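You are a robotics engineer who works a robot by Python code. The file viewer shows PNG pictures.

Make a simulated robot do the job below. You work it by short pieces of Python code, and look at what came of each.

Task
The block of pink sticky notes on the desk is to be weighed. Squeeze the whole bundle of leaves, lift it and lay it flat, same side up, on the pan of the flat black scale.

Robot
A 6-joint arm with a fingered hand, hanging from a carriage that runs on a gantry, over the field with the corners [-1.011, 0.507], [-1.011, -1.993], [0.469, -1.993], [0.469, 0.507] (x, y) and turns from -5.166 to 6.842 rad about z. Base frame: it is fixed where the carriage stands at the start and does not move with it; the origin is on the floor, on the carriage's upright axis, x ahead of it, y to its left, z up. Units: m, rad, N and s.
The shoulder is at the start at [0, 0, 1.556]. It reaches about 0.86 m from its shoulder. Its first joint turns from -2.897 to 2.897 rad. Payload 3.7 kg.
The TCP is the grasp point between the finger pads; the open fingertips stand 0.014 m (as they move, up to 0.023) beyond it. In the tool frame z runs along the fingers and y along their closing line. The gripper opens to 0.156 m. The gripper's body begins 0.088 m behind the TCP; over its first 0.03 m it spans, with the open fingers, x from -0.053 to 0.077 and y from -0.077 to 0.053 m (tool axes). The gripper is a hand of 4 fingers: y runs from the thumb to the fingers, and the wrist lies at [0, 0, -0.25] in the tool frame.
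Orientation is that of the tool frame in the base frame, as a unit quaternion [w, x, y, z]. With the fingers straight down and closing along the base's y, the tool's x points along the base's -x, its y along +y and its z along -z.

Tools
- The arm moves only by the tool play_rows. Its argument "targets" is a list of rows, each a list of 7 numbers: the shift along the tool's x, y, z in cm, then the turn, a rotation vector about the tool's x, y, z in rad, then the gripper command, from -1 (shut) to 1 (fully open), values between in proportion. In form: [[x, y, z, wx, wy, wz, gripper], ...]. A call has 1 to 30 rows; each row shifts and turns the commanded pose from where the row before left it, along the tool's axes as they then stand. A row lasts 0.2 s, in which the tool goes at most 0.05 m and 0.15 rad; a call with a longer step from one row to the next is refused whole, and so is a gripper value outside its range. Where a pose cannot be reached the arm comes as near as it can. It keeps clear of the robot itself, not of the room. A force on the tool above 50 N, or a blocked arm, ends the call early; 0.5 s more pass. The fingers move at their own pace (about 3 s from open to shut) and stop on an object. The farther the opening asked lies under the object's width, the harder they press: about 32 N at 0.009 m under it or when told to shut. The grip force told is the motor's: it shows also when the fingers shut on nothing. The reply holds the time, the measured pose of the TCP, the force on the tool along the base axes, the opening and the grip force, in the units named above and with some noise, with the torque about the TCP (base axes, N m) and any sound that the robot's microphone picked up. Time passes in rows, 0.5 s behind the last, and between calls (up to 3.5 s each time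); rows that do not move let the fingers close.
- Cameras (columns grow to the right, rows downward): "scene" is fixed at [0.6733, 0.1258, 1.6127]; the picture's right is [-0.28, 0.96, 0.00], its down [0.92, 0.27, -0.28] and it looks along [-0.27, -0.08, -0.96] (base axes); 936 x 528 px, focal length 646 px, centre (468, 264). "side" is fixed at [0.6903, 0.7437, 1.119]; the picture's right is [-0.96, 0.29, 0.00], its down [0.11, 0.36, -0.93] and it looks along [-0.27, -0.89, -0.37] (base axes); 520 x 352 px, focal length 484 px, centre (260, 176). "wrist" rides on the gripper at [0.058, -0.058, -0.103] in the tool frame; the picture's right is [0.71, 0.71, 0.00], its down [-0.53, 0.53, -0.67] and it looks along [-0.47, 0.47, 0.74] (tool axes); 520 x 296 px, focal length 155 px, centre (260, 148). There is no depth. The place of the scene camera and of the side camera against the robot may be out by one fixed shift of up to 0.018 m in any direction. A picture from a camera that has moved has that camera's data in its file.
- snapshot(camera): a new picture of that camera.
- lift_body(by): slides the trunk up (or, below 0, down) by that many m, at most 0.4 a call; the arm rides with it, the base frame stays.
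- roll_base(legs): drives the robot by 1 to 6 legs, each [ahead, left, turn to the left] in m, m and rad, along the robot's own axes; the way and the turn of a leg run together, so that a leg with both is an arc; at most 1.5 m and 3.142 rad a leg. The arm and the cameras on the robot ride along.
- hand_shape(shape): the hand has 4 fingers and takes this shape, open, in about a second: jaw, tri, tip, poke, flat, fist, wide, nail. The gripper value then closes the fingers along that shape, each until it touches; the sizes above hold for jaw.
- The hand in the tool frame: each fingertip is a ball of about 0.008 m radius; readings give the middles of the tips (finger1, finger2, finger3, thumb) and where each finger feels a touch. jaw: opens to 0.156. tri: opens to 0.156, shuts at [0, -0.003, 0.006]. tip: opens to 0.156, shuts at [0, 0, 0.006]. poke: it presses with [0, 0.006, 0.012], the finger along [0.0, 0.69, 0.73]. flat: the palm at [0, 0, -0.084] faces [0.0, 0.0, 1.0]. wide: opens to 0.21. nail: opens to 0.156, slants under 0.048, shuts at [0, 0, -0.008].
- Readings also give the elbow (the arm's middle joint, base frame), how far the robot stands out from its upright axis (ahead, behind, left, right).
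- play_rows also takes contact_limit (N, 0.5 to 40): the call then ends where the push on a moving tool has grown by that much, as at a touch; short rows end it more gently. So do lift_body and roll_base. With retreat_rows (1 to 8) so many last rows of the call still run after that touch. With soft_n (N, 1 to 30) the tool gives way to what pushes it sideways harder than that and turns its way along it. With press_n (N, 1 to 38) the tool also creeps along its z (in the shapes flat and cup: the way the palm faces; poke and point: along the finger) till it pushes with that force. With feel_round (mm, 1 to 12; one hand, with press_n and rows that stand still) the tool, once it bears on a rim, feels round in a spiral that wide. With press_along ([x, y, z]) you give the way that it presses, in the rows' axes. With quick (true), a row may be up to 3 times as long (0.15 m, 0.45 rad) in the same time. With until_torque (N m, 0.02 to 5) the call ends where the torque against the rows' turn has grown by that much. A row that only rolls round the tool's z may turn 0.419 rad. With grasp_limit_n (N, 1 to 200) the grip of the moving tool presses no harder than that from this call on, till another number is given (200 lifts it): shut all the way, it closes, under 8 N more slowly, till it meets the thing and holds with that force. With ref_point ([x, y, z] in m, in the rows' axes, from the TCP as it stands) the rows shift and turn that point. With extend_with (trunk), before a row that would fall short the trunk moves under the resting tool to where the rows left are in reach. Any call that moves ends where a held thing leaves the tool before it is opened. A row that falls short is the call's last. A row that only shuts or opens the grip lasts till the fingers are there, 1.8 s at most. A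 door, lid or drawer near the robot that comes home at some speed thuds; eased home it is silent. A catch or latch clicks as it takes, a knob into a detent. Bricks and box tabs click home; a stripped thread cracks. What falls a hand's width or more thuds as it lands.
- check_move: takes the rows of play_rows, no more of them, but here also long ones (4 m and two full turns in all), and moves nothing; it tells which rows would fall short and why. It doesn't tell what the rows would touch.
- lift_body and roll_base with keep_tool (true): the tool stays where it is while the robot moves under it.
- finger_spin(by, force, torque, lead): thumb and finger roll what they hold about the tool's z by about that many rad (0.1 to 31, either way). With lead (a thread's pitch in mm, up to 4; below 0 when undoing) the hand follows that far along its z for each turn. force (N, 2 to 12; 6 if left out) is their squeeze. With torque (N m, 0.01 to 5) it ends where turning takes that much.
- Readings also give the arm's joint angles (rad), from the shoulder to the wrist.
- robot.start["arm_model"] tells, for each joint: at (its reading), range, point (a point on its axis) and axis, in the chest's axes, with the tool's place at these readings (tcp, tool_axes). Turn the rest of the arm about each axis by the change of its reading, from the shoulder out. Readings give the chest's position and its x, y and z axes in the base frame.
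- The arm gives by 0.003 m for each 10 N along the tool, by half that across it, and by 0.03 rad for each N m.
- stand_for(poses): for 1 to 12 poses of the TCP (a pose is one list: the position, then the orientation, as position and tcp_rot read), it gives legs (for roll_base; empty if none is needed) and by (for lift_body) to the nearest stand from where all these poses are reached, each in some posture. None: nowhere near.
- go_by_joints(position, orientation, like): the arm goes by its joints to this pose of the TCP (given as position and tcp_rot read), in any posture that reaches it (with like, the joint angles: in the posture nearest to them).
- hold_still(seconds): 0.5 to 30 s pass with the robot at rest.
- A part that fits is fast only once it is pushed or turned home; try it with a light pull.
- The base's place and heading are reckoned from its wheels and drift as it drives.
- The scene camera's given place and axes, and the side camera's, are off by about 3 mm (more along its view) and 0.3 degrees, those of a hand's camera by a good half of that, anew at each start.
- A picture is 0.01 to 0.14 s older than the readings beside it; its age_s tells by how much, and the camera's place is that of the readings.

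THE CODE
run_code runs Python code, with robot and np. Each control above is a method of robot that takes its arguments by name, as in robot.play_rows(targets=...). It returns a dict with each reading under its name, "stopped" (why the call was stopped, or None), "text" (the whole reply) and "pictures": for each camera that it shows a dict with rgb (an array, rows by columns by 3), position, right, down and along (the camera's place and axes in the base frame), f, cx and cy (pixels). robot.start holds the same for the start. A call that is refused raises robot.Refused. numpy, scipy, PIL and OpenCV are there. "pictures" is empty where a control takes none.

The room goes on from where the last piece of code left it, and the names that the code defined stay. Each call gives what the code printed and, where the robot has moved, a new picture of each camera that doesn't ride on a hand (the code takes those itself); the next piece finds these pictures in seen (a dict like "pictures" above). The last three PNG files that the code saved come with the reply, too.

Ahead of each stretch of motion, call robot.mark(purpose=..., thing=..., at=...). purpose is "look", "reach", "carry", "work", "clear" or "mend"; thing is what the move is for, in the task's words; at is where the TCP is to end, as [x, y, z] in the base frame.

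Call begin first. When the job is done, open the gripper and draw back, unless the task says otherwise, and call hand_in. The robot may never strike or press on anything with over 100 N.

Request:
begin()

```text
The code runs in /workdir/runs/start0.
t: 0.0
position: [0.3352, -0.18, 0.9781]
tcp_rot: [-0.001, 0.0, 1.0, 0.0]
wrist_force: [0.0, 0.0, -0.8]
torque: [-0.02, 0.02, 0.01]
grip_width: 0.1559
grip_force: 0.1
shape: jaw
fingertips: [[0.0858, 0.0005, 0.0056], [-0.0001, 0.086, 0.0059], [-0.0857, -0.0005, 0.0064], [-0.0006, -0.0865, 0.0058]]
joint angles: [0.492, 0.232, 0.0, 1.452, -0.002, -1.682, -2.061]
elbow: [0.0999, -0.0547, 1.2348]
trunk travel left (down, up): [-0.623, 0.056]
robot x, y, heading: [0.0002, 0.0022, -0.005]
stands out: [0.43, 0.094, 0.094, 0.274]
chest position: [0.0002, 0.0003, 1.5573]
chest axes: [[1.0, 0.0, 0.0], [0.0, 1.0, 0.0], [0.0, 0.0, 1.0]]
at 0 s; pictures: scene, side
```

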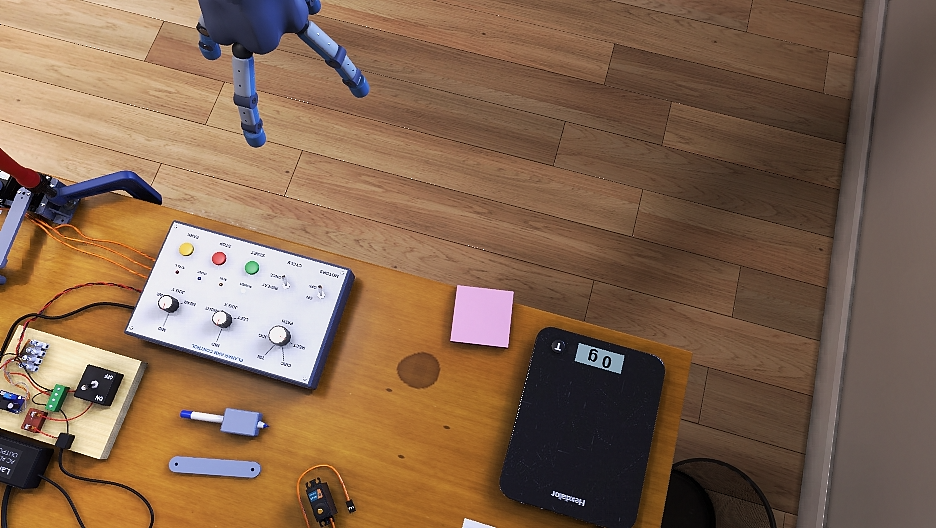

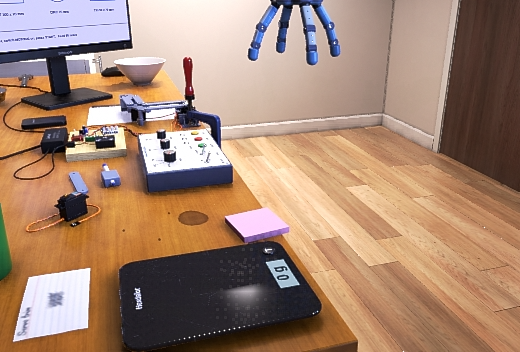

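```python
from PIL import Image
import json
print(robot.start.keys())
P=robot.start['pictures']
for k,v in P.items(): print(k,{a:b for a,b in v.items() if a!='rgb'})
print(robot.start['arm_model'])
def crop(p,box,s,name):
    im=Image.fromarray(p['rgb']).crop(box); im=im.resize((im.width*s,im.height*s),Image.BICUBIC); im.save(name)
crop(P['scene'],(430,265,540,365),9,'a.png')
crop(P['side'],(205,190,315,260),9,'b.png')
w=robot.snapshot(camera='wrist')
print(w['text'])
pw=w['pictures']['wrist']
crop(pw,(0,0,520,296),2,'c.png')
```

```text
dict_keys(['stopped', 'text', 't', 'position', 'tcp_rot', 'wrist_force', 'torque', 'grip_width', 'grip_force', 'shape', 'fingertips', 'joint angles', 'elbow', 'trunk travel left (down, up)', 'robot x, y, heading', 'stands out', 'chest position', 'chest axes', 'pictures', 'arm_model'])
scene {'position': array([0.6733, 0.1258, 1.6127]), 'right': array([-0.2764,  0.961 ,  0.    ]), 'down': array([ 0.9213,  0.265 , -0.2845]), 'along': array([-0.2734, -0.0786, -0.9587]), 'f': 645.7, 'cx': 468.0, 'cy': 264.0, 'age_s': 0.132}
wrist {'position': array([ 0.2763, -0.2371,  1.0804]), 'right': array([-7.055e-01,  7.087e-01,  2.000e-04]), 'down': array([0.5275, 0.525 , 0.668 ]), 'along': array([ 0.4733,  0.4713, -0.7442]), 'f': 155.1, 'cx': 260.0, 'cy': 148.0, 'age_s': 0.129}
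side {'position': array([0.6903, 0.7437, 1.119 ]), 'right': array([-0.9568,  0.2909,  0.    ]), 'down': array([ 0.109 ,  0.3585, -0.9272]), 'along': array([-0.2697, -0.8871, -0.3747]), 'f': 483.5, 'cx': 260.0, 'cy': 176.0, 'age_s': 0.134}
{'at': [0.49218, 0.23143, 0.0, 1.45176, -0.00105, -1.6832, -2.06211], 'range': [[-2.86234, 2.86234], [-1.15192, 2.16421], [0.0, 0.0], [0.03491, 2.56563], [-1.46608, 1.46608], [-2.00713, 2.00713], [-3.00197, 3.00197]], 'point': [[0.0, 0.0, 0.0984], [0.0, 0.0, 0.0], [0.0206, -0.011, -0.0991], [0.0987, -0.0529, -0.3223], [0.2707, -0.1452, -0.3356], [0.3348, -0.1795, -0.3274], [0.3348, -0.1795, -0.3974]], 'axis': [[0.0, 0.0, -1.0], [-0.4726, -0.8813, 0.0], [0.0, 0.0, 0.0], [-0.4726, -0.8813, 0.0], [0.0988, -0.053, -0.9937], [-0.4717, -0.8817, 0.0001], [0.0, -0.0001, -1.0]], 'slides': [False, False, False, False, False, False, False], 'tcp': [0.3348, -0.1795, -0.5777], 'tool_axes': [[-1.0, 0.0, 0.0], [0.0, 1.0, -0.0001], [0.0, -0.0001, -1.0]]}
taken
at 0 s; pictures: a.png, b.png, c.png
```

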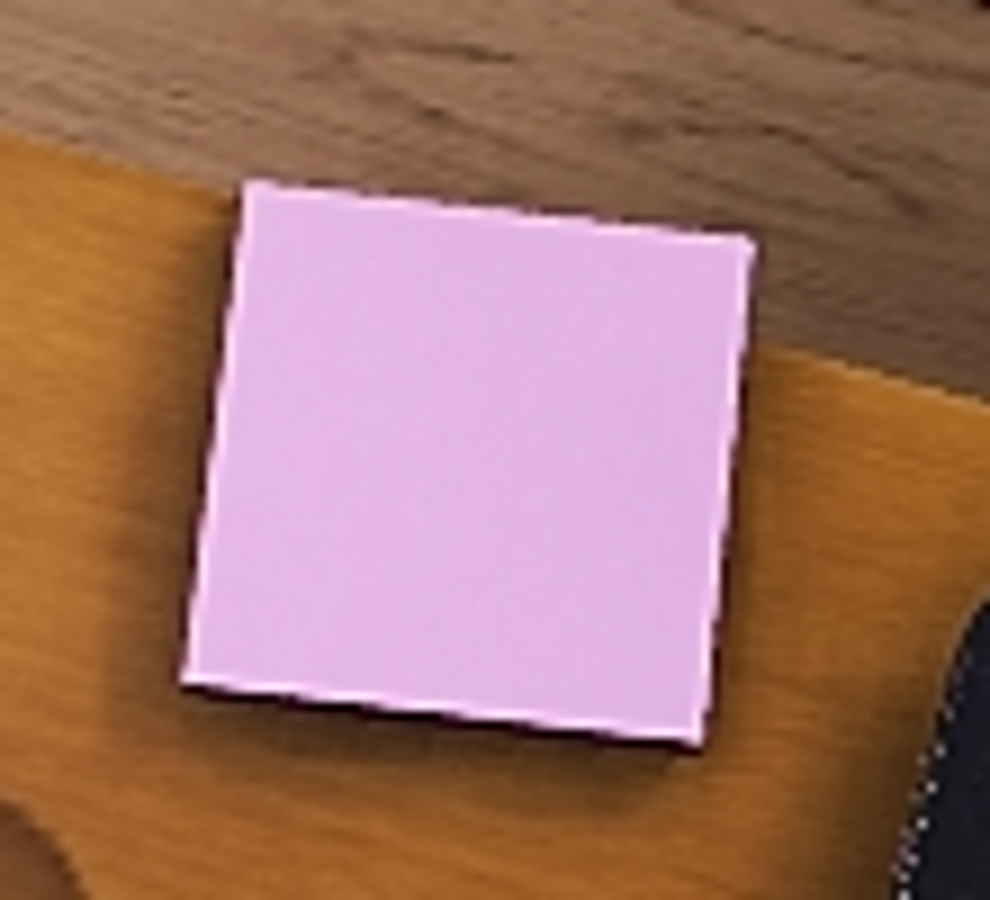

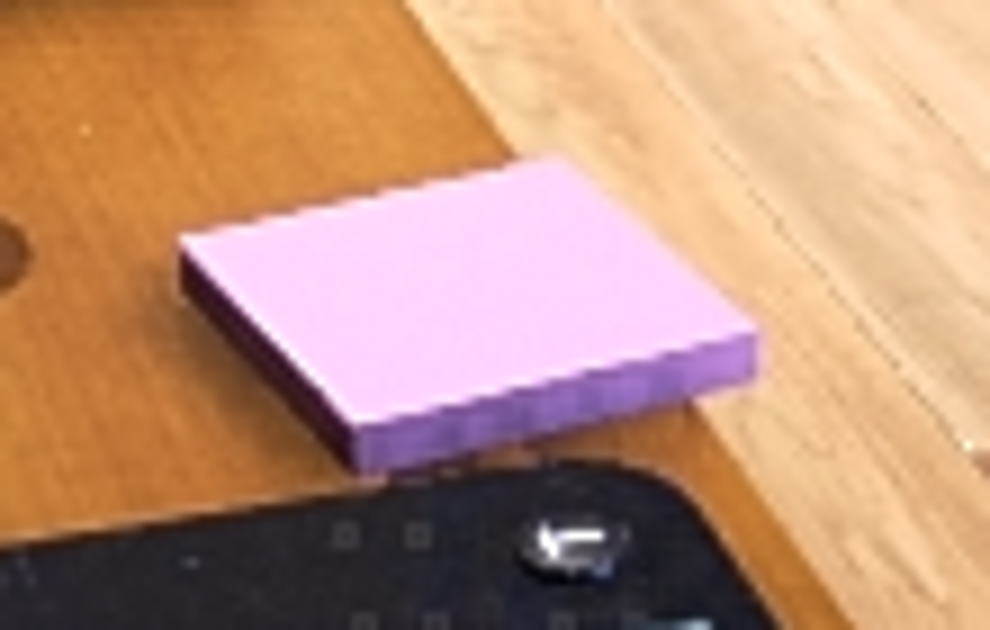

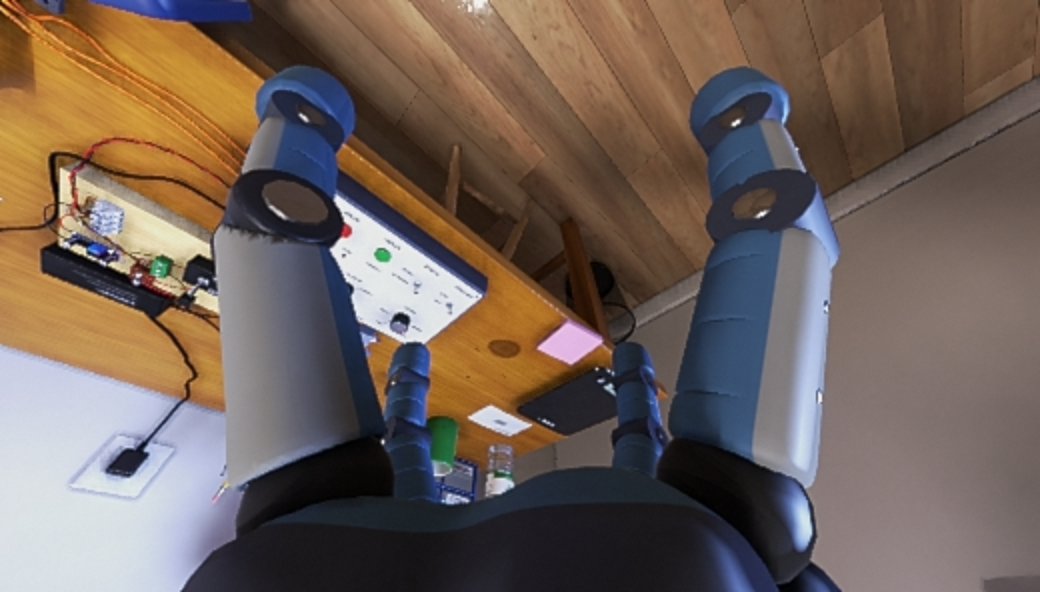

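```python
def ray(p,u,v):
    d=np.array(p['along'])+np.array(p['right'])*(u-p['cx'])/p['f']+np.array(p['down'])*(v-p['cy'])/p['f']
    return np.array(p['position']),d/np.linalg.norm(d)
def tri(rs):
    A=np.zeros((3,3));b=np.zeros(3)
    for o,d in rs:
        M=np.eye(3)-np.outer(d,d);A+=M;b+=M@o
    x=np.linalg.solve(A,b)
    return x,[np.linalg.norm(np.cross(x-o,d)) for o,d in rs]
def onz(p,u,v,z):
    o,d=ray(p,u,v);return o+d*(z-o[2])/d[2]
def proj(p,x):
    d=np.array(x)-p['position'];z=d@p['along']
    return np.array([p['cx']+p['f']*(d@p['right'])/z,p['cy']+p['f']*(d@p['down'])/z])
np.set_printoptions(precision=4,suppress=True)
sc=[(246,181),(755,238),(703,742),(183,680)]
sd=[(556,153),(758,331),(356,428),(178,240)]
sc=[(430+a/9,265+b/9) for a,b in sc]; sd=[(205+a/9,190+b/9) for a,b in sd]
C=[]
for a,b in zip(sc,sd):
    x,e=tri([ray(P['scene'],*a),ray(P['side'],*b)]);C.append(x);print(x,e)
C=np.array(C)
print([np.linalg.norm(C[i]-C[(i+1)%4]) for i in range(4)])
for i,(a,b) in [(1,(757,381)),(2,(357,480)),(3,(181,290))]:
    o,d=ray(P['side'],205+a/9,190+b/9)
    t=np.linalg.norm((C[i]-o)[:2])/np.linalg.norm(d[:2]); print(o+t*d)
crop(P['scene'],(480,310,720,528),4,'a.png')
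crop(P['side'],(100,220,380,352),4,'b.png')
crop(pw,(230,140,350,230),9,'c.png')
```

```text
[0.4666 0.0508 0.7694] [np.float64(0.0012368644247780062), np.float64(0.0012368644247782211)]
[0.4541 0.1263 0.7688] [np.float64(0.0015249263855568673), np.float64(0.0015249263855568768)]
[0.529  0.1386 0.7686] [np.float64(0.0010987564759936661), np.float64(0.0010987564759936152)]
[0.5412 0.0631 0.7682] [np.float64(0.0011721081240910194), np.float64(0.001172108124090958)]
[np.float64(0.07649905833323607), np.float64(0.07584222569138827), np.float64(0.0764884468071703), np.float64(0.07565285229990501)]
[0.4555 0.1258 0.7587]
[0.53   0.1384 0.7587]
[0.5421 0.0629 0.758 ]
at 0 s; pictures: a.png, b.png, c.png
```

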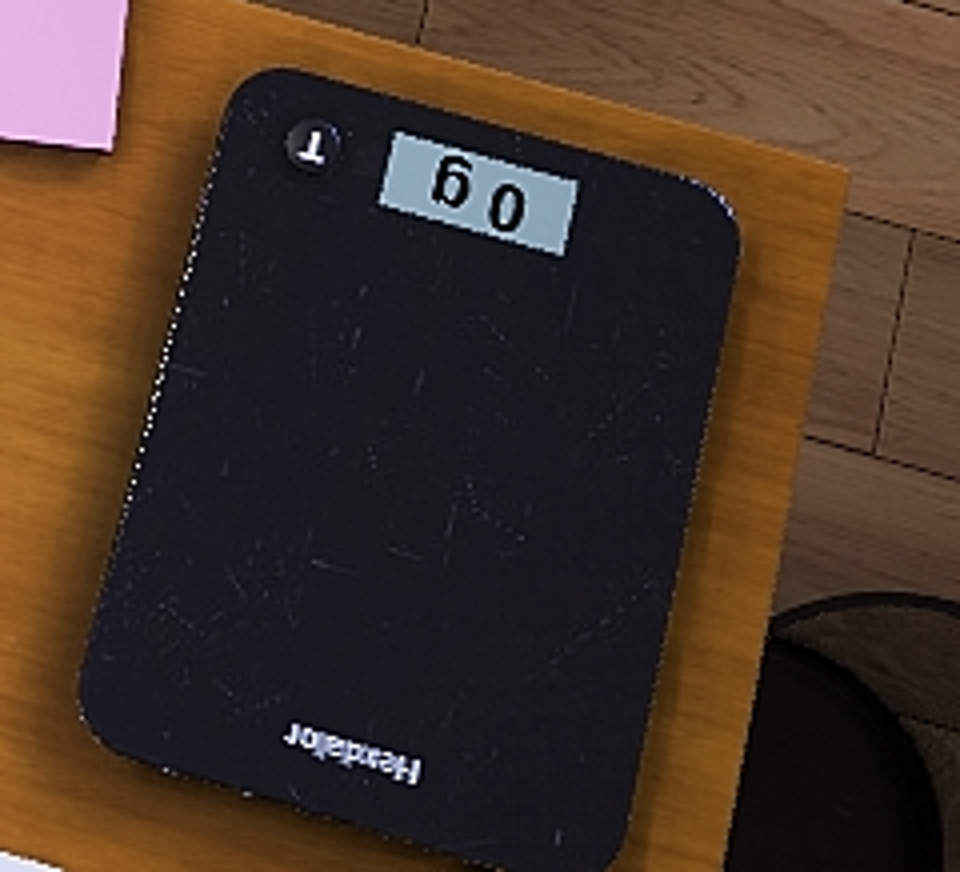

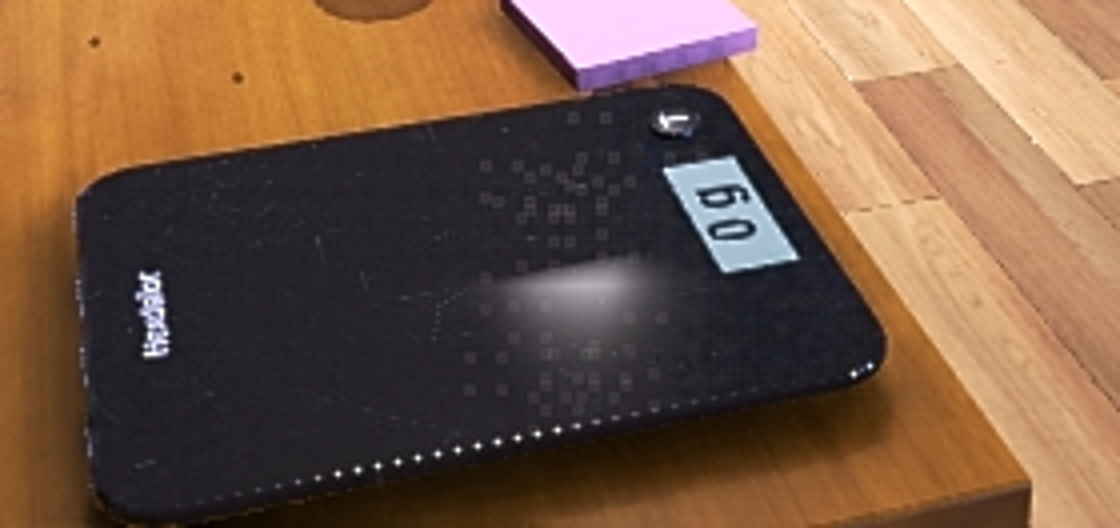

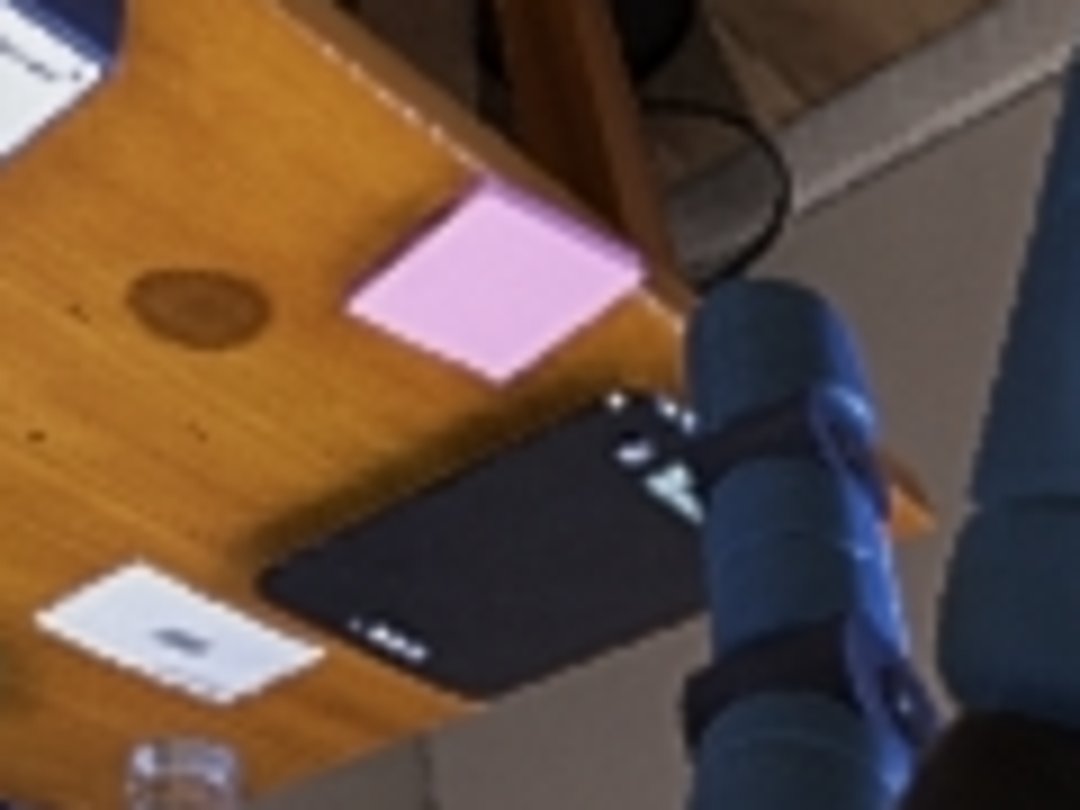

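```python
from scipy.spatial.transform import Rotation as Rot
from PIL import ImageDraw
def Rm(q): return Rot.from_quat([q[1],q[2],q[3],q[0]]).as_matrix()
def tips(r): return np.array(r['position'])+np.array(r['fingertips'])@Rm(r['tcp_rot']).T
T=tips(robot.start);print(T)
def cropm(p,box,s,name,pts,rad=0.008):
    im=Image.fromarray(p['rgb']).crop(box); im=im.resize((im.width*s,im.height*s),Image.BICUBIC)
    d=ImageDraw.Draw(im)
    for x in pts:
        u,v=proj(p,x); r=p['f']*rad/((x-p['position'])@p['along'])*s
        u=(u-box[0])*s;v=(v-box[1])*s
        d.ellipse([u-r,v-r,u+r,v+r],outline=(255,0,0)); d.ellipse([u-1,v-1,u+1,v+1],fill=(255,255,0))
    im.save(name)
for t in T: print(proj(P['scene'],t),proj(P['side'],t))
cropm(P['scene'],(180,0,390,160),5,'a.png',T)
cropm(P['side'],(235,0,355,80),9,'b.png',T)
cropm(pw,(0,0,520,296),2,'c.png',list(T))
for a,b in [((395,131),(738,156)),((579,180),(799,259)),((565,256),(724,274)),((378,206),(663,168)),((849,171),(1030,484))]:
    print(tri([ray(P['scene'],480+a[0]/4,310+a[1]/4),ray(P['side'],100+b[0]/4,220+b[1]/4)]))
```

```text
[[ 0.2494 -0.1795  0.9727]
 [ 0.3353 -0.094   0.9722]
 [ 0.4209 -0.1805  0.9715]
 [ 0.3358 -0.2665  0.9723]]
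[316.9852  16.029 ] [334.6669  57.4763]
[362.9005  96.775 ] [311.9203  66.2516]
[263.1102 144.2118] [254.35    61.7506]
[219.4556  60.1315] [280.9384  53.6954]
(array([0.4985, 0.2254, 0.7777]), [np.float64(0.00037111191493858413), np.float64(0.00037111191493862023)])
(array([0.499 , 0.2858, 0.7779]), [np.float64(0.0017686671233102778), np.float64(0.0017686671233101271)])
(array([0.5238, 0.2868, 0.778 ]), [np.float64(0.0013487501950697903), np.float64(0.0013487501950698)])
(array([0.5242, 0.2256, 0.778 ]), [np.float64(0.000745751232929294), np.float64(0.0007457512329291865)])
(array([0.4667, 0.375 , 0.7582]), [np.float64(0.0013361656123205168), np.float64(0.0013361656123204457)])
at 0 s; pictures: a.png, b.png, c.png
```

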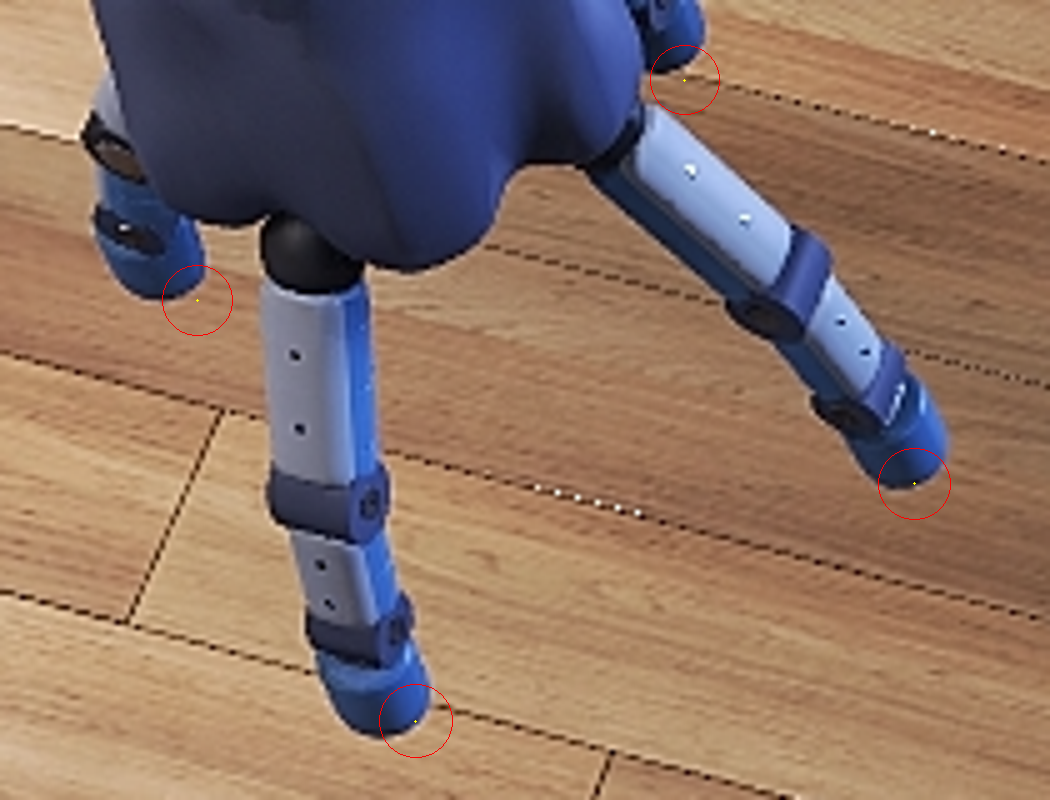

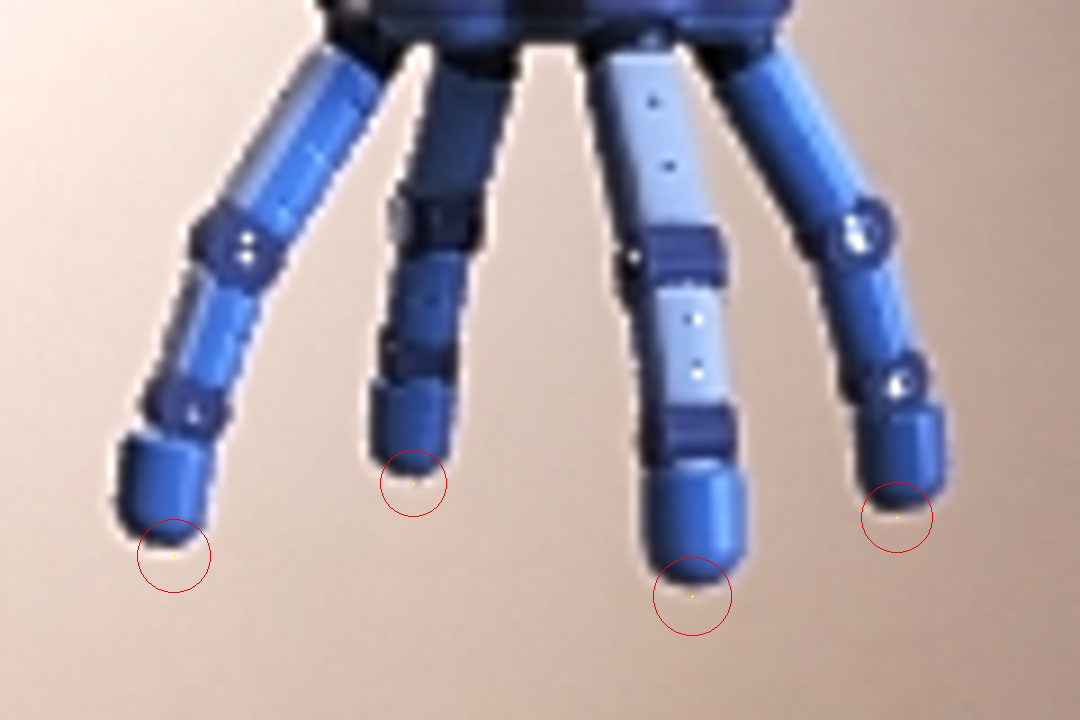

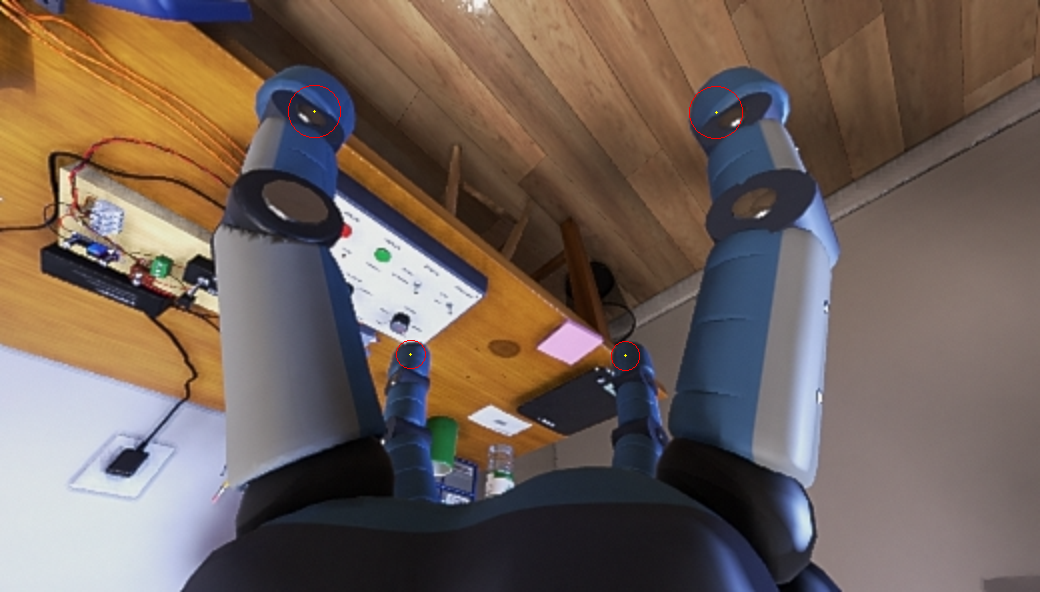

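```python
from scipy.optimize import least_squares
obs_sc=[(668,22),(897,440),(375,683),(152,248)]
obs_sd=[(901,468),(695,535),(163,500),(411,435)]
ctr=T.mean(0)
Tv=np.array([t+0.002*(t-ctr)/np.linalg.norm(t-ctr)+[0,0,0.002] for t in T])
sh=[]
for t,a,b in zip(Tv,obs_sc,obs_sd):
    x,e=tri([ray(P['scene'],180+a[0]/5,a[1]/5),ray(P['side'],235+b[0]/9,b[1]/9)]);print(t-x,e);sh.append(t-x)
sh=np.mean(sh,0);print(sh)
wc=[(486,190),(645,274),(501,384),(346,306)]
for c,(a,b) in zip(C,wc):
    print(onz(pw,230+a/9,140+b/9,c[2]+sh[2]),c+sh, proj(pw,c+sh),(230+a/9,140+b/9))
# scale outline
for u,v in [(222,115),(80,680),(742,240),(625,850),(310,70),(680,175),(160,772),(490,868),(312,145)]:
    print(onz(P['scene'],480+u/4,310+v/4,0.778)+sh)
print('desk edge',[onz(P['scene'],u,v,0.7585)+sh for u,v in [(430,265+135/9),(540,265+402/9)]])
print('panel',[onz(P['scene'],u,v,0.7585)+sh for u,v in [(355,277),(315,390)]])
```

```text
[ 0.0022  0.0041 -0.0091] [np.float64(0.001964397266188629), np.float64(0.001964397266188707)]
[ 0.0021  0.0052 -0.0101] [np.float64(0.0007231944257683088), np.float64(0.0007231944257683494)]
[ 0.0025  0.0064 -0.0093] [np.float64(0.001090100900737586), np.float64(0.0010901009007375651)]
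[ 0.0033  0.0066 -0.0085] [np.float64(0.0010360597406175122), np.float64(0.0010360597406173903)]
[ 0.0025  0.0056 -0.0092]
[0.4666 0.0541 0.7601] [0.4691 0.0564 0.7601] [283.836  161.8709] (284.0, 161.11111111111111)
[0.4547 0.1284 0.7596] [0.4567 0.1319 0.7596] [301.7878 171.2133] (301.6666666666667, 170.44444444444446)
[0.5323 0.1438 0.7594] [0.5315 0.1442 0.7594] [285.9148 182.6104] (285.6666666666667, 182.66666666666666)
[0.5423 0.0669 0.759 ] [0.5437 0.0687 0.759 ] [268.5103 174.4407] (268.44444444444446, 174.0)
[0.5111 0.1756 0.7688]
[0.6925 0.177  0.7688]
[0.5042 0.3463 0.7688]
[0.694  0.3476 0.7688]
[0.4888 0.1996 0.7688]
[0.4891 0.3229 0.7688]
[0.7114 0.2074 0.7688]
[0.7102 0.3096 0.7688]
[0.5126 0.2061 0.7688]
desk edge [array([0.4686, 0.0176, 0.7493]), array([0.4672, 0.1726, 0.7493])]
panel [array([ 0.4929, -0.0825,  0.7493]), array([ 0.6521, -0.0831,  0.7493])]
at 0 s; pictures: none, as the robot has not moved
```

```python
def Rdown(yaw): return Rot.from_euler('z',yaw).as_matrix()@np.diag([-1.,1,-1])
def quat(R):
    q=Rot.from_matrix(R).as_quat();return [float(q[3]),*map(float,q[:3])]
yaw=np.mean([np.arctan2(*(C[3]-C[0])[1::-1]),np.arctan2(*(C[2]-C[1])[1::-1]),np.arctan2(*(C[1]-C[0])[1::-1])-np.pi/2,np.arctan2(*(C[2]-C[3])[1::-1])-np.pi/2]);print(np.degrees(yaw))
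poses=[[0.4995,0.099,0.772]+quat(Rdown(yaw)),[0.4995,0.099,0.85]+quat(Rdown(yaw)),[0.612,0.2615,0.79]+quat(Rdown(0)),[0.612,0.2615,0.90]+quat(Rdown(0))]
r=robot.stand_for(poses=poses);print(r['text'])
```

```text
9.323057645216505
legs: [[0.375, 0.15, 0.0]]
by: -0.1
at 0 s; pictures: scene, side
```

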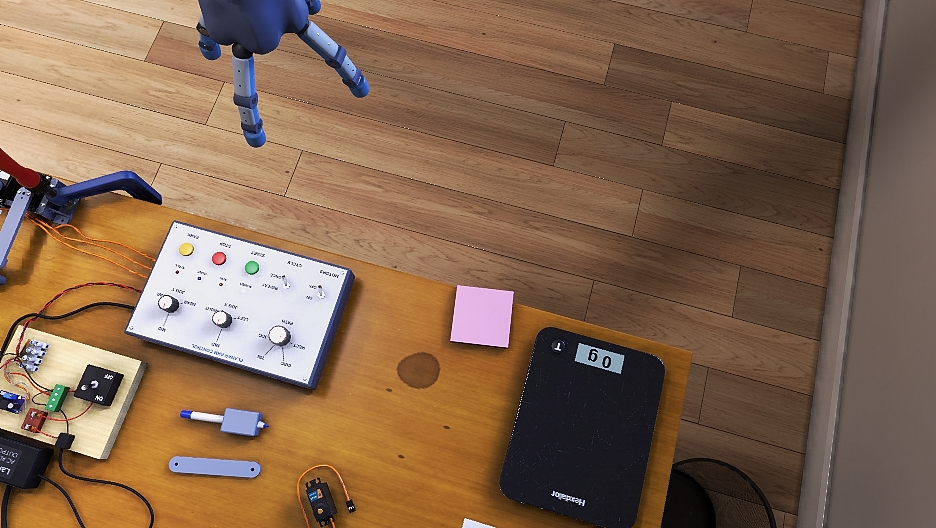

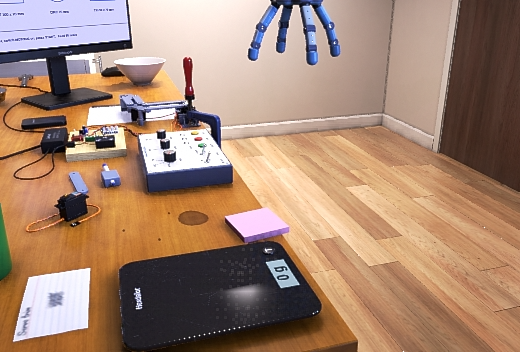

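```python
robot.mark(purpose="reach",thing="block of pink sticky notes",at=[0.4995,0.099,0.772])
r=robot.roll_base(legs=[[0.185,0.255,0.0]]);print(r['text'])
if not r['stopped']:
    r=robot.lift_body(by=-0.14);print(r['text'])
w=robot.snapshot(camera='wrist');pw1=w['pictures']['wrist'];r1=r
cropm(pw1,(0,0,520,296),2,'c.png',list(C+sh),0.002)
```

```text
t: 2.2
position: [0.5202, 0.0754, 0.9794]
tcp_rot: [-0.001, 0.0, 1.0, 0.0]
wrist_force: [0.1, 0.1, 0.4]
torque: [-0.01, -0.01, 0.01]
grip_width: 0.1559
grip_force: 0.1
shape: jaw
fingertips: [[0.0858, 0.0005, 0.0056], [-0.0001, 0.086, 0.0059], [-0.0857, -0.0005, 0.0064], [-0.0006, -0.0865, 0.0058]]
joint angles: [0.492, 0.232, 0.0, 1.452, -0.002, -1.682, -2.061]
elbow: [0.2839, 0.2055, 1.2327]
trunk travel left (down, up): [-0.623, 0.056]
robot x, y, heading: [0.1873, 0.2538, -0.0]
stands out: [0.43, 0.094, 0.094, 0.274]
chest position: [0.1853, 0.2559, 1.5579]
chest axes: [[1.0, 0.0001, 0.0], [-0.0001, 1.0, 0.0], [0.0, 0.0, 1.0]]
t: 4.5
position: [0.5214, 0.0765, 0.8384]
tcp_rot: [-0.001, 0.0, 1.0, 0.0]
wrist_force: [0.4, -0.6, -0.7]
torque: [0.04, -0.03, 0.03]
grip_width: 0.1559
grip_force: 0.1
shape: jaw
fingertips: [[0.0858, 0.0005, 0.0056], [-0.0001, 0.086, 0.0059], [-0.0857, -0.0005, 0.0064], [-0.0006, -0.0865, 0.0058]]
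joint angles: [0.492, 0.232, 0.0, 1.452, -0.002, -1.682, -2.061]
elbow: [0.2847, 0.2011, 1.0936]
trunk travel left (down, up): [-0.483, 0.196]
robot x, y, heading: [0.1875, 0.2543, -0.0]
stands out: [0.43, 0.094, 0.094, 0.274]
chest position: [0.1856, 0.2545, 1.4167]
chest axes: [[1.0, 0.0001, 0.0], [-0.0001, 1.0, 0.0], [0.0, 0.0, 1.0]]
at 5 s; pictures: scene, side, c.png
```

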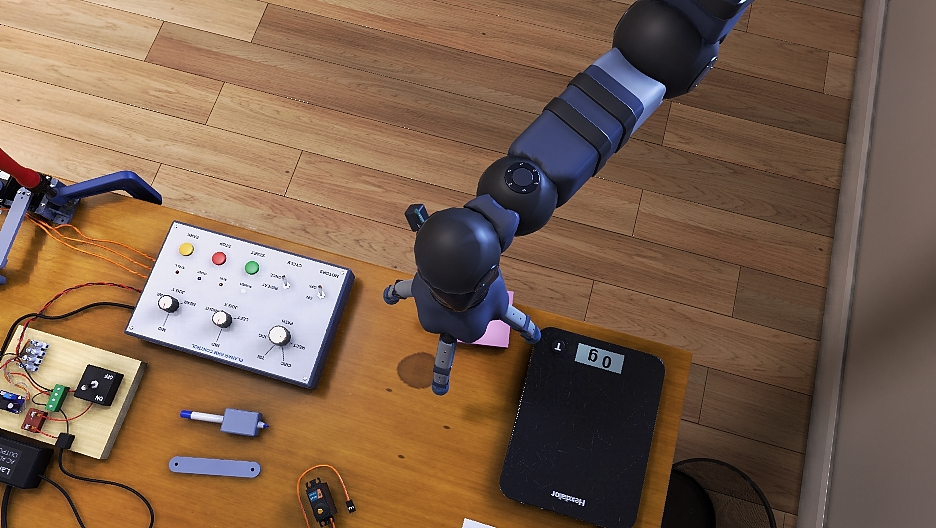

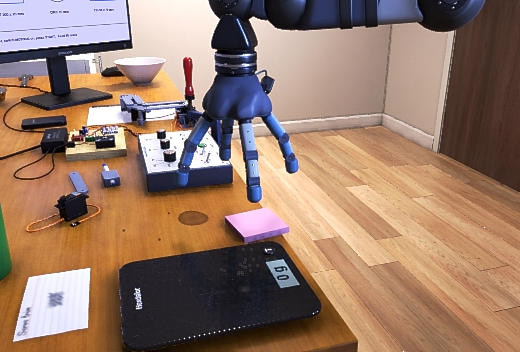

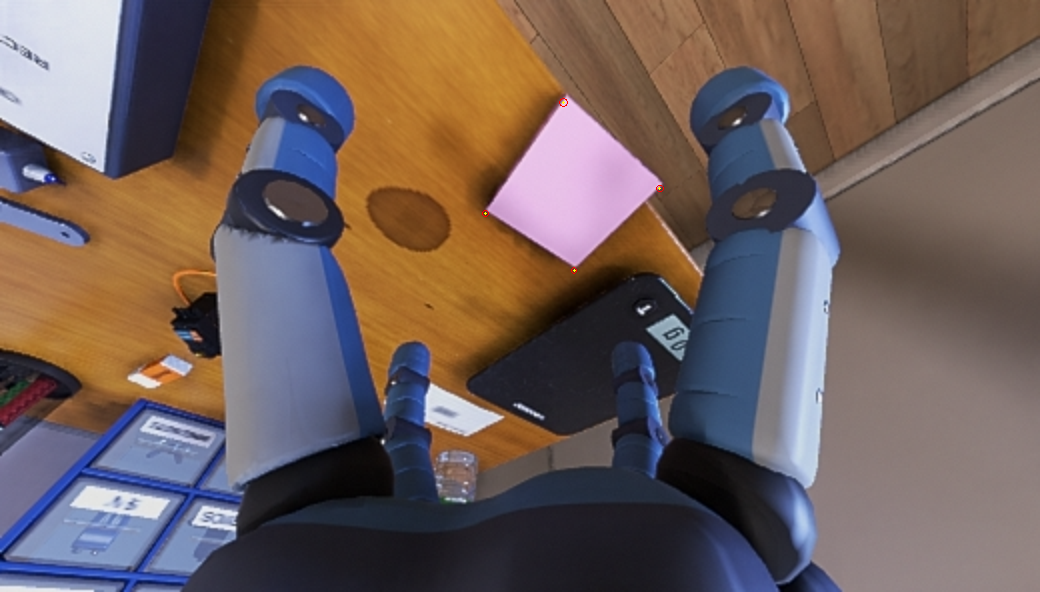

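```python
import cv2
def pinkquad(p,guess):
    # refine 4 edges by sub-pixel search on the pinkness along normals
    im=p['rgb'].astype(np.float32)
    ch=im[...,2]  # blue is high on the pink top, low on desk, floor
    from scipy.ndimage import map_coordinates
    lines=[]
    g=np.array(guess);c=g.mean(0)
    for i in range(4):
        a,b=g[i],g[(i+1)%4];t=(b-a)/np.linalg.norm(b-a);n=np.array([t[1],-t[0]])
        if n@(a-c)<0:n=-n
        pts=[]
        for s in np.linspace(.15,.85,25):
            q=a+s*(b-a);ds=np.arange(-5,5.01,.1)
            v=map_coordinates(ch,[q[1]+ds*n[1]-.5,q[0]+ds*n[0]-.5],order=1)
            th=(v[:10].mean()+v[-10:].mean())/2
            k=np.argmax(v<th);pts.append(q+ds[k]*n)
        pts=np.array(pts);m=pts.mean(0);d=np.linalg.svd(pts-m)[2][0];lines.append((m,d))
    out=[]
    for i in range(4):
        (m1,d1),(m2,d2)=lines[i-1],lines[i]
        s=np.linalg.solve(np.c_[d1,-d2],m2-m1);out.append(m1+s[0]*d1)
    return np.array(out)
q=pinkquad(pw1,[(283,47.5),(331.5,92.5),(287.5,134),(243.5,106)]);print(q)
for z in (0.757,0.7595,0.762):
    X=np.array([onz(pw1,*u,z) for u in q]);print(z,X.mean(0),[round(np.linalg.norm(X[i]-X[(i+1)%4]),4) for i in range(4)],np.degrees(np.arctan2(*(X[3]+X[2]-X[0]-X[1])[1::-1])),np.degrees(np.arctan2(*(X[1]+X[2]-X[0]-X[3])[1::-1]))-90)
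print(pw1['position'])
crop(pw1,(225,35,365,175),7,'c.png')
T1=tips(r1)
cropm(seen['side'],(160,120,320,250),7,'b.png',T1-sh)
cropm(seen['scene'],(370,260,560,410),5,'a.png',T1-sh)
```

```text
[[283.0656  46.9711]
 [331.8424  91.6881]
 [287.7152 133.9674]
 [242.7296 105.1448]]
0.757 [0.4981 0.0999 0.757 ] [np.float64(0.0781), np.float64(0.078), np.float64(0.0779), np.float64(0.0777)] 9.328699973542909 9.156020121253988
0.7595 [0.4976 0.0988 0.7595] [np.float64(0.077), np.float64(0.0769), np.float64(0.0769), np.float64(0.0766)] 9.328699973542895 9.156020121253931
0.762 [0.4971 0.0977 0.762 ] [np.float64(0.076), np.float64(0.0759), np.float64(0.0758), np.float64(0.0756)] 9.32869997354289 9.156020121254002
[0.4625 0.0183 0.9413]
at 5 s; pictures: c.png, b.png, a.png
```

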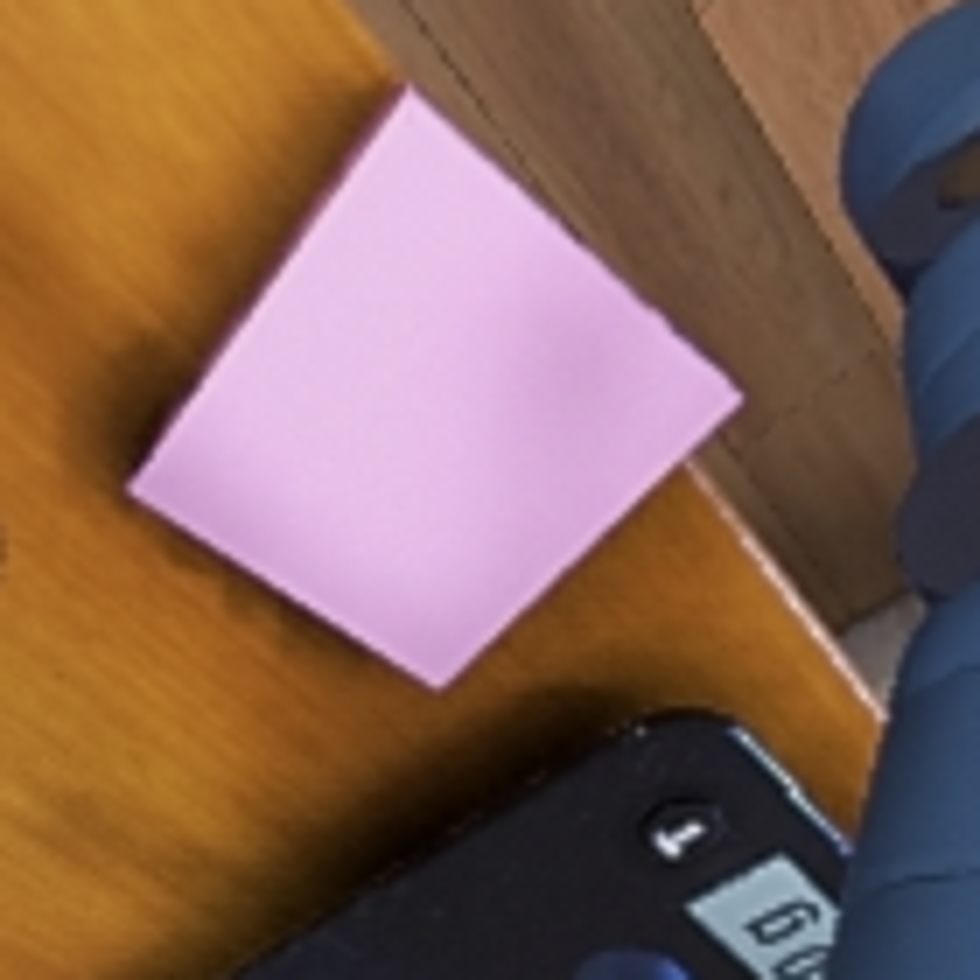

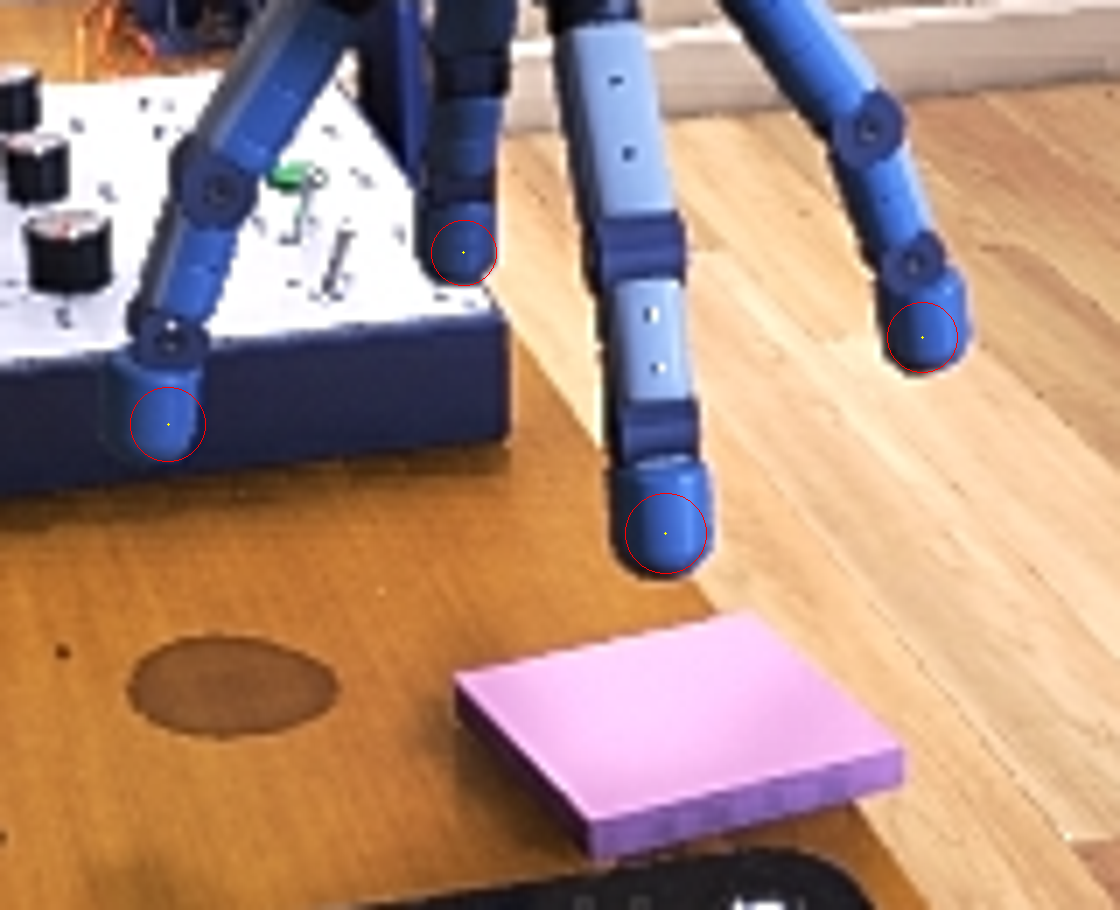

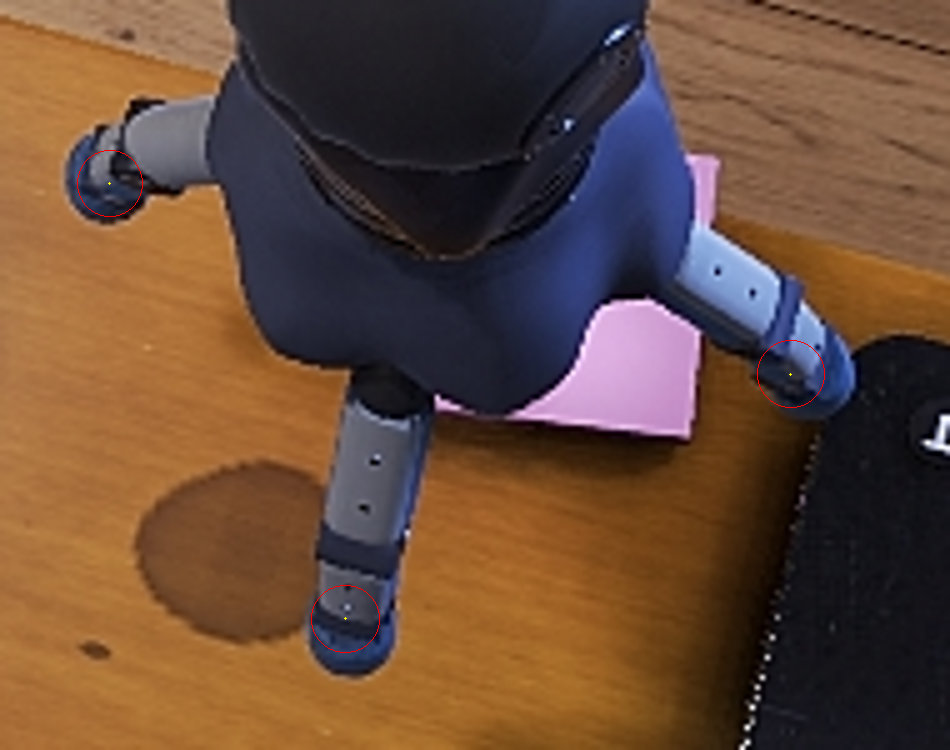

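```python
def rows_path(p0,R0,pts,Rs,gs):
    rows=[];p=np.array(p0,float);R=R0
    for q,Rn,g in zip(pts,Rs,gs):
        d=R.T@(np.array(q)-p)*100;w=Rot.from_matrix(R.T@Rn).as_rotvec()
        rows.append([*map(float,d),*map(float,w),float(g)]);p=np.array(q,float);R=Rn
    return rows
def line(p0,R0,p1,R1,n,g,ease=True):
    s=np.arange(1,n+1)/n
    if ease:s=s*s*(3-2*s)
    w=Rot.from_matrix(R0.T@R1).as_rotvec()
    return rows_path(p0,R0,[np.array(p0)+(np.array(p1)-p0)*k for k in s],[R0@Rot.from_rotvec(w*k).as_matrix() for k in s],[g]*n)
def gv(wd):return 2*wd/0.156-1
yaw=np.radians(9.25);Rg=Rdown(yaw)
p0=np.array([0.5208,0.0760,0.8384])
rows=line(p0,Rdown(0),[0.498,0.098,0.795],Rg,7,gv(0.092))
print(robot.check_move(targets=rows)['text'])
r2=robot.play_rows(targets=rows);print(r2['text'])
pw2=robot.snapshot(camera='wrist')['pictures']['wrist']
crop(pw2,(0,0,520,296),2,'c.png')
```

```text
every row is in reach
fingertips at the last pose, as now bent (base frame): [[0.413, 0.083, 0.789], [0.484, 0.182, 0.789], [0.582, 0.111, 0.789], [0.511, 0.012, 0.789]]
t: 6.4
position: [0.4972, 0.0972, 0.7948]
tcp_rot: [-0.001, -0.08, 0.997, 0.0]
wrist_force: [0.0, -0.1, -0.9]
torque: [0.01, 0.02, -0.04]
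grip_width: 0.0899
grip_force: 0.2
shape: jaw
fingertips: [[0.051, -0.0004, 0.0052], [0.0, 0.0504, 0.0072], [-0.0497, 0.0005, 0.0072], [0.0012, -0.0546, 0.0053]]
joint angles: [0.48, 0.148, 0.0, 1.4, -0.042, -1.552, -2.168]
elbow: [0.2617, 0.2155, 1.0844]
joints allow a turn about the tool's z of: [5.411, -1.047]
trunk travel left (down, up): [-0.483, 0.196]
robot x, y, heading: [0.1875, 0.2543, -0.0]
stands out: [0.393, 0.094, 0.094, 0.25]
chest position: [0.1856, 0.2545, 1.4167]
chest axes: [[1.0, 0.0001, -0.0001], [-0.0001, 1.0, 0.0], [0.0001, 0.0, 1.0]]
at 6 s; pictures: scene, side, c.png
```

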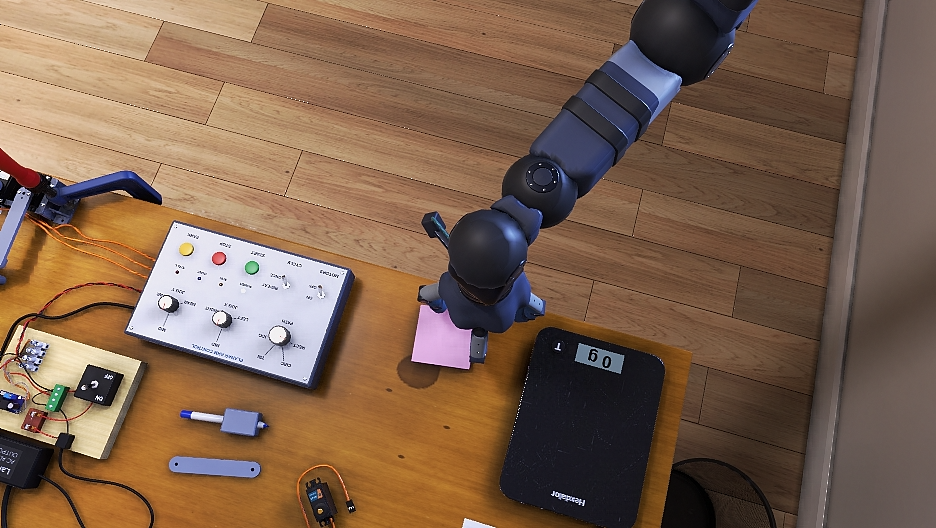

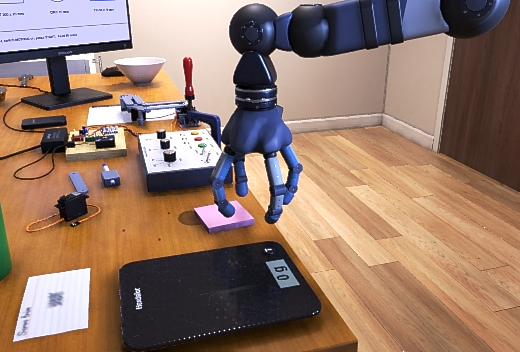

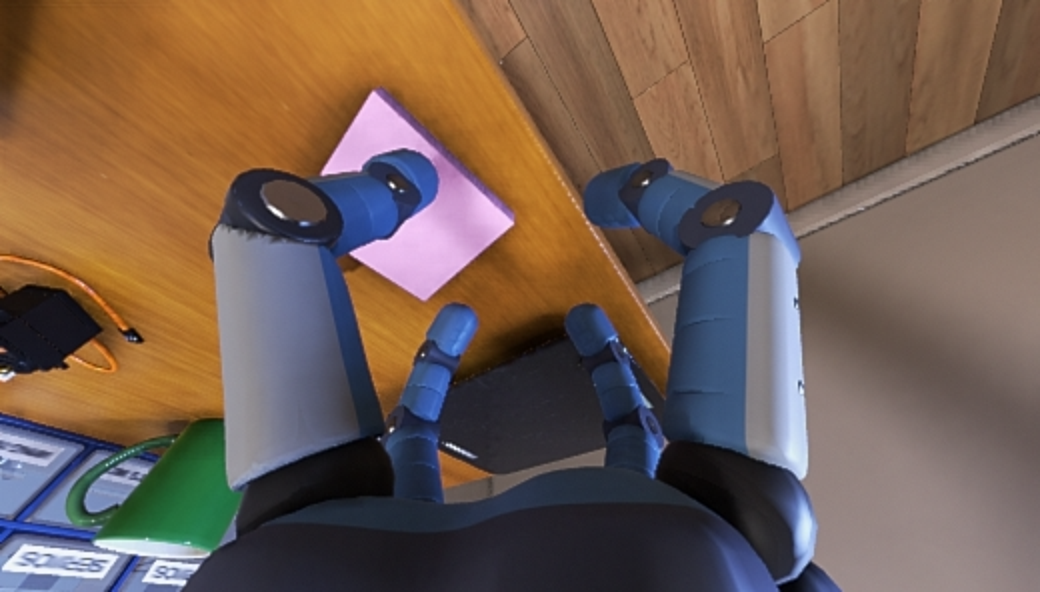

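```python
ps=robot.snapshot(camera='scene')['pictures']['scene']
pd=robot.snapshot(camera='side')['pictures']['side']
w=robot.snapshot(camera='wrist');pw3=w['pictures']['wrist']
print(np.abs(pw3['rgb'].astype(int)-pw2['rgb']).mean(), w['text'])
crop(ps,(385,275,505,395),8,'a.png')
crop(pd,(175,150,315,250),8,'b.png')
crop(pw3,(140,30,280,170),7,'c.png')
```

```text
4.27417273042273 taken
at 6 s; pictures: a.png, b.png, c.png
```

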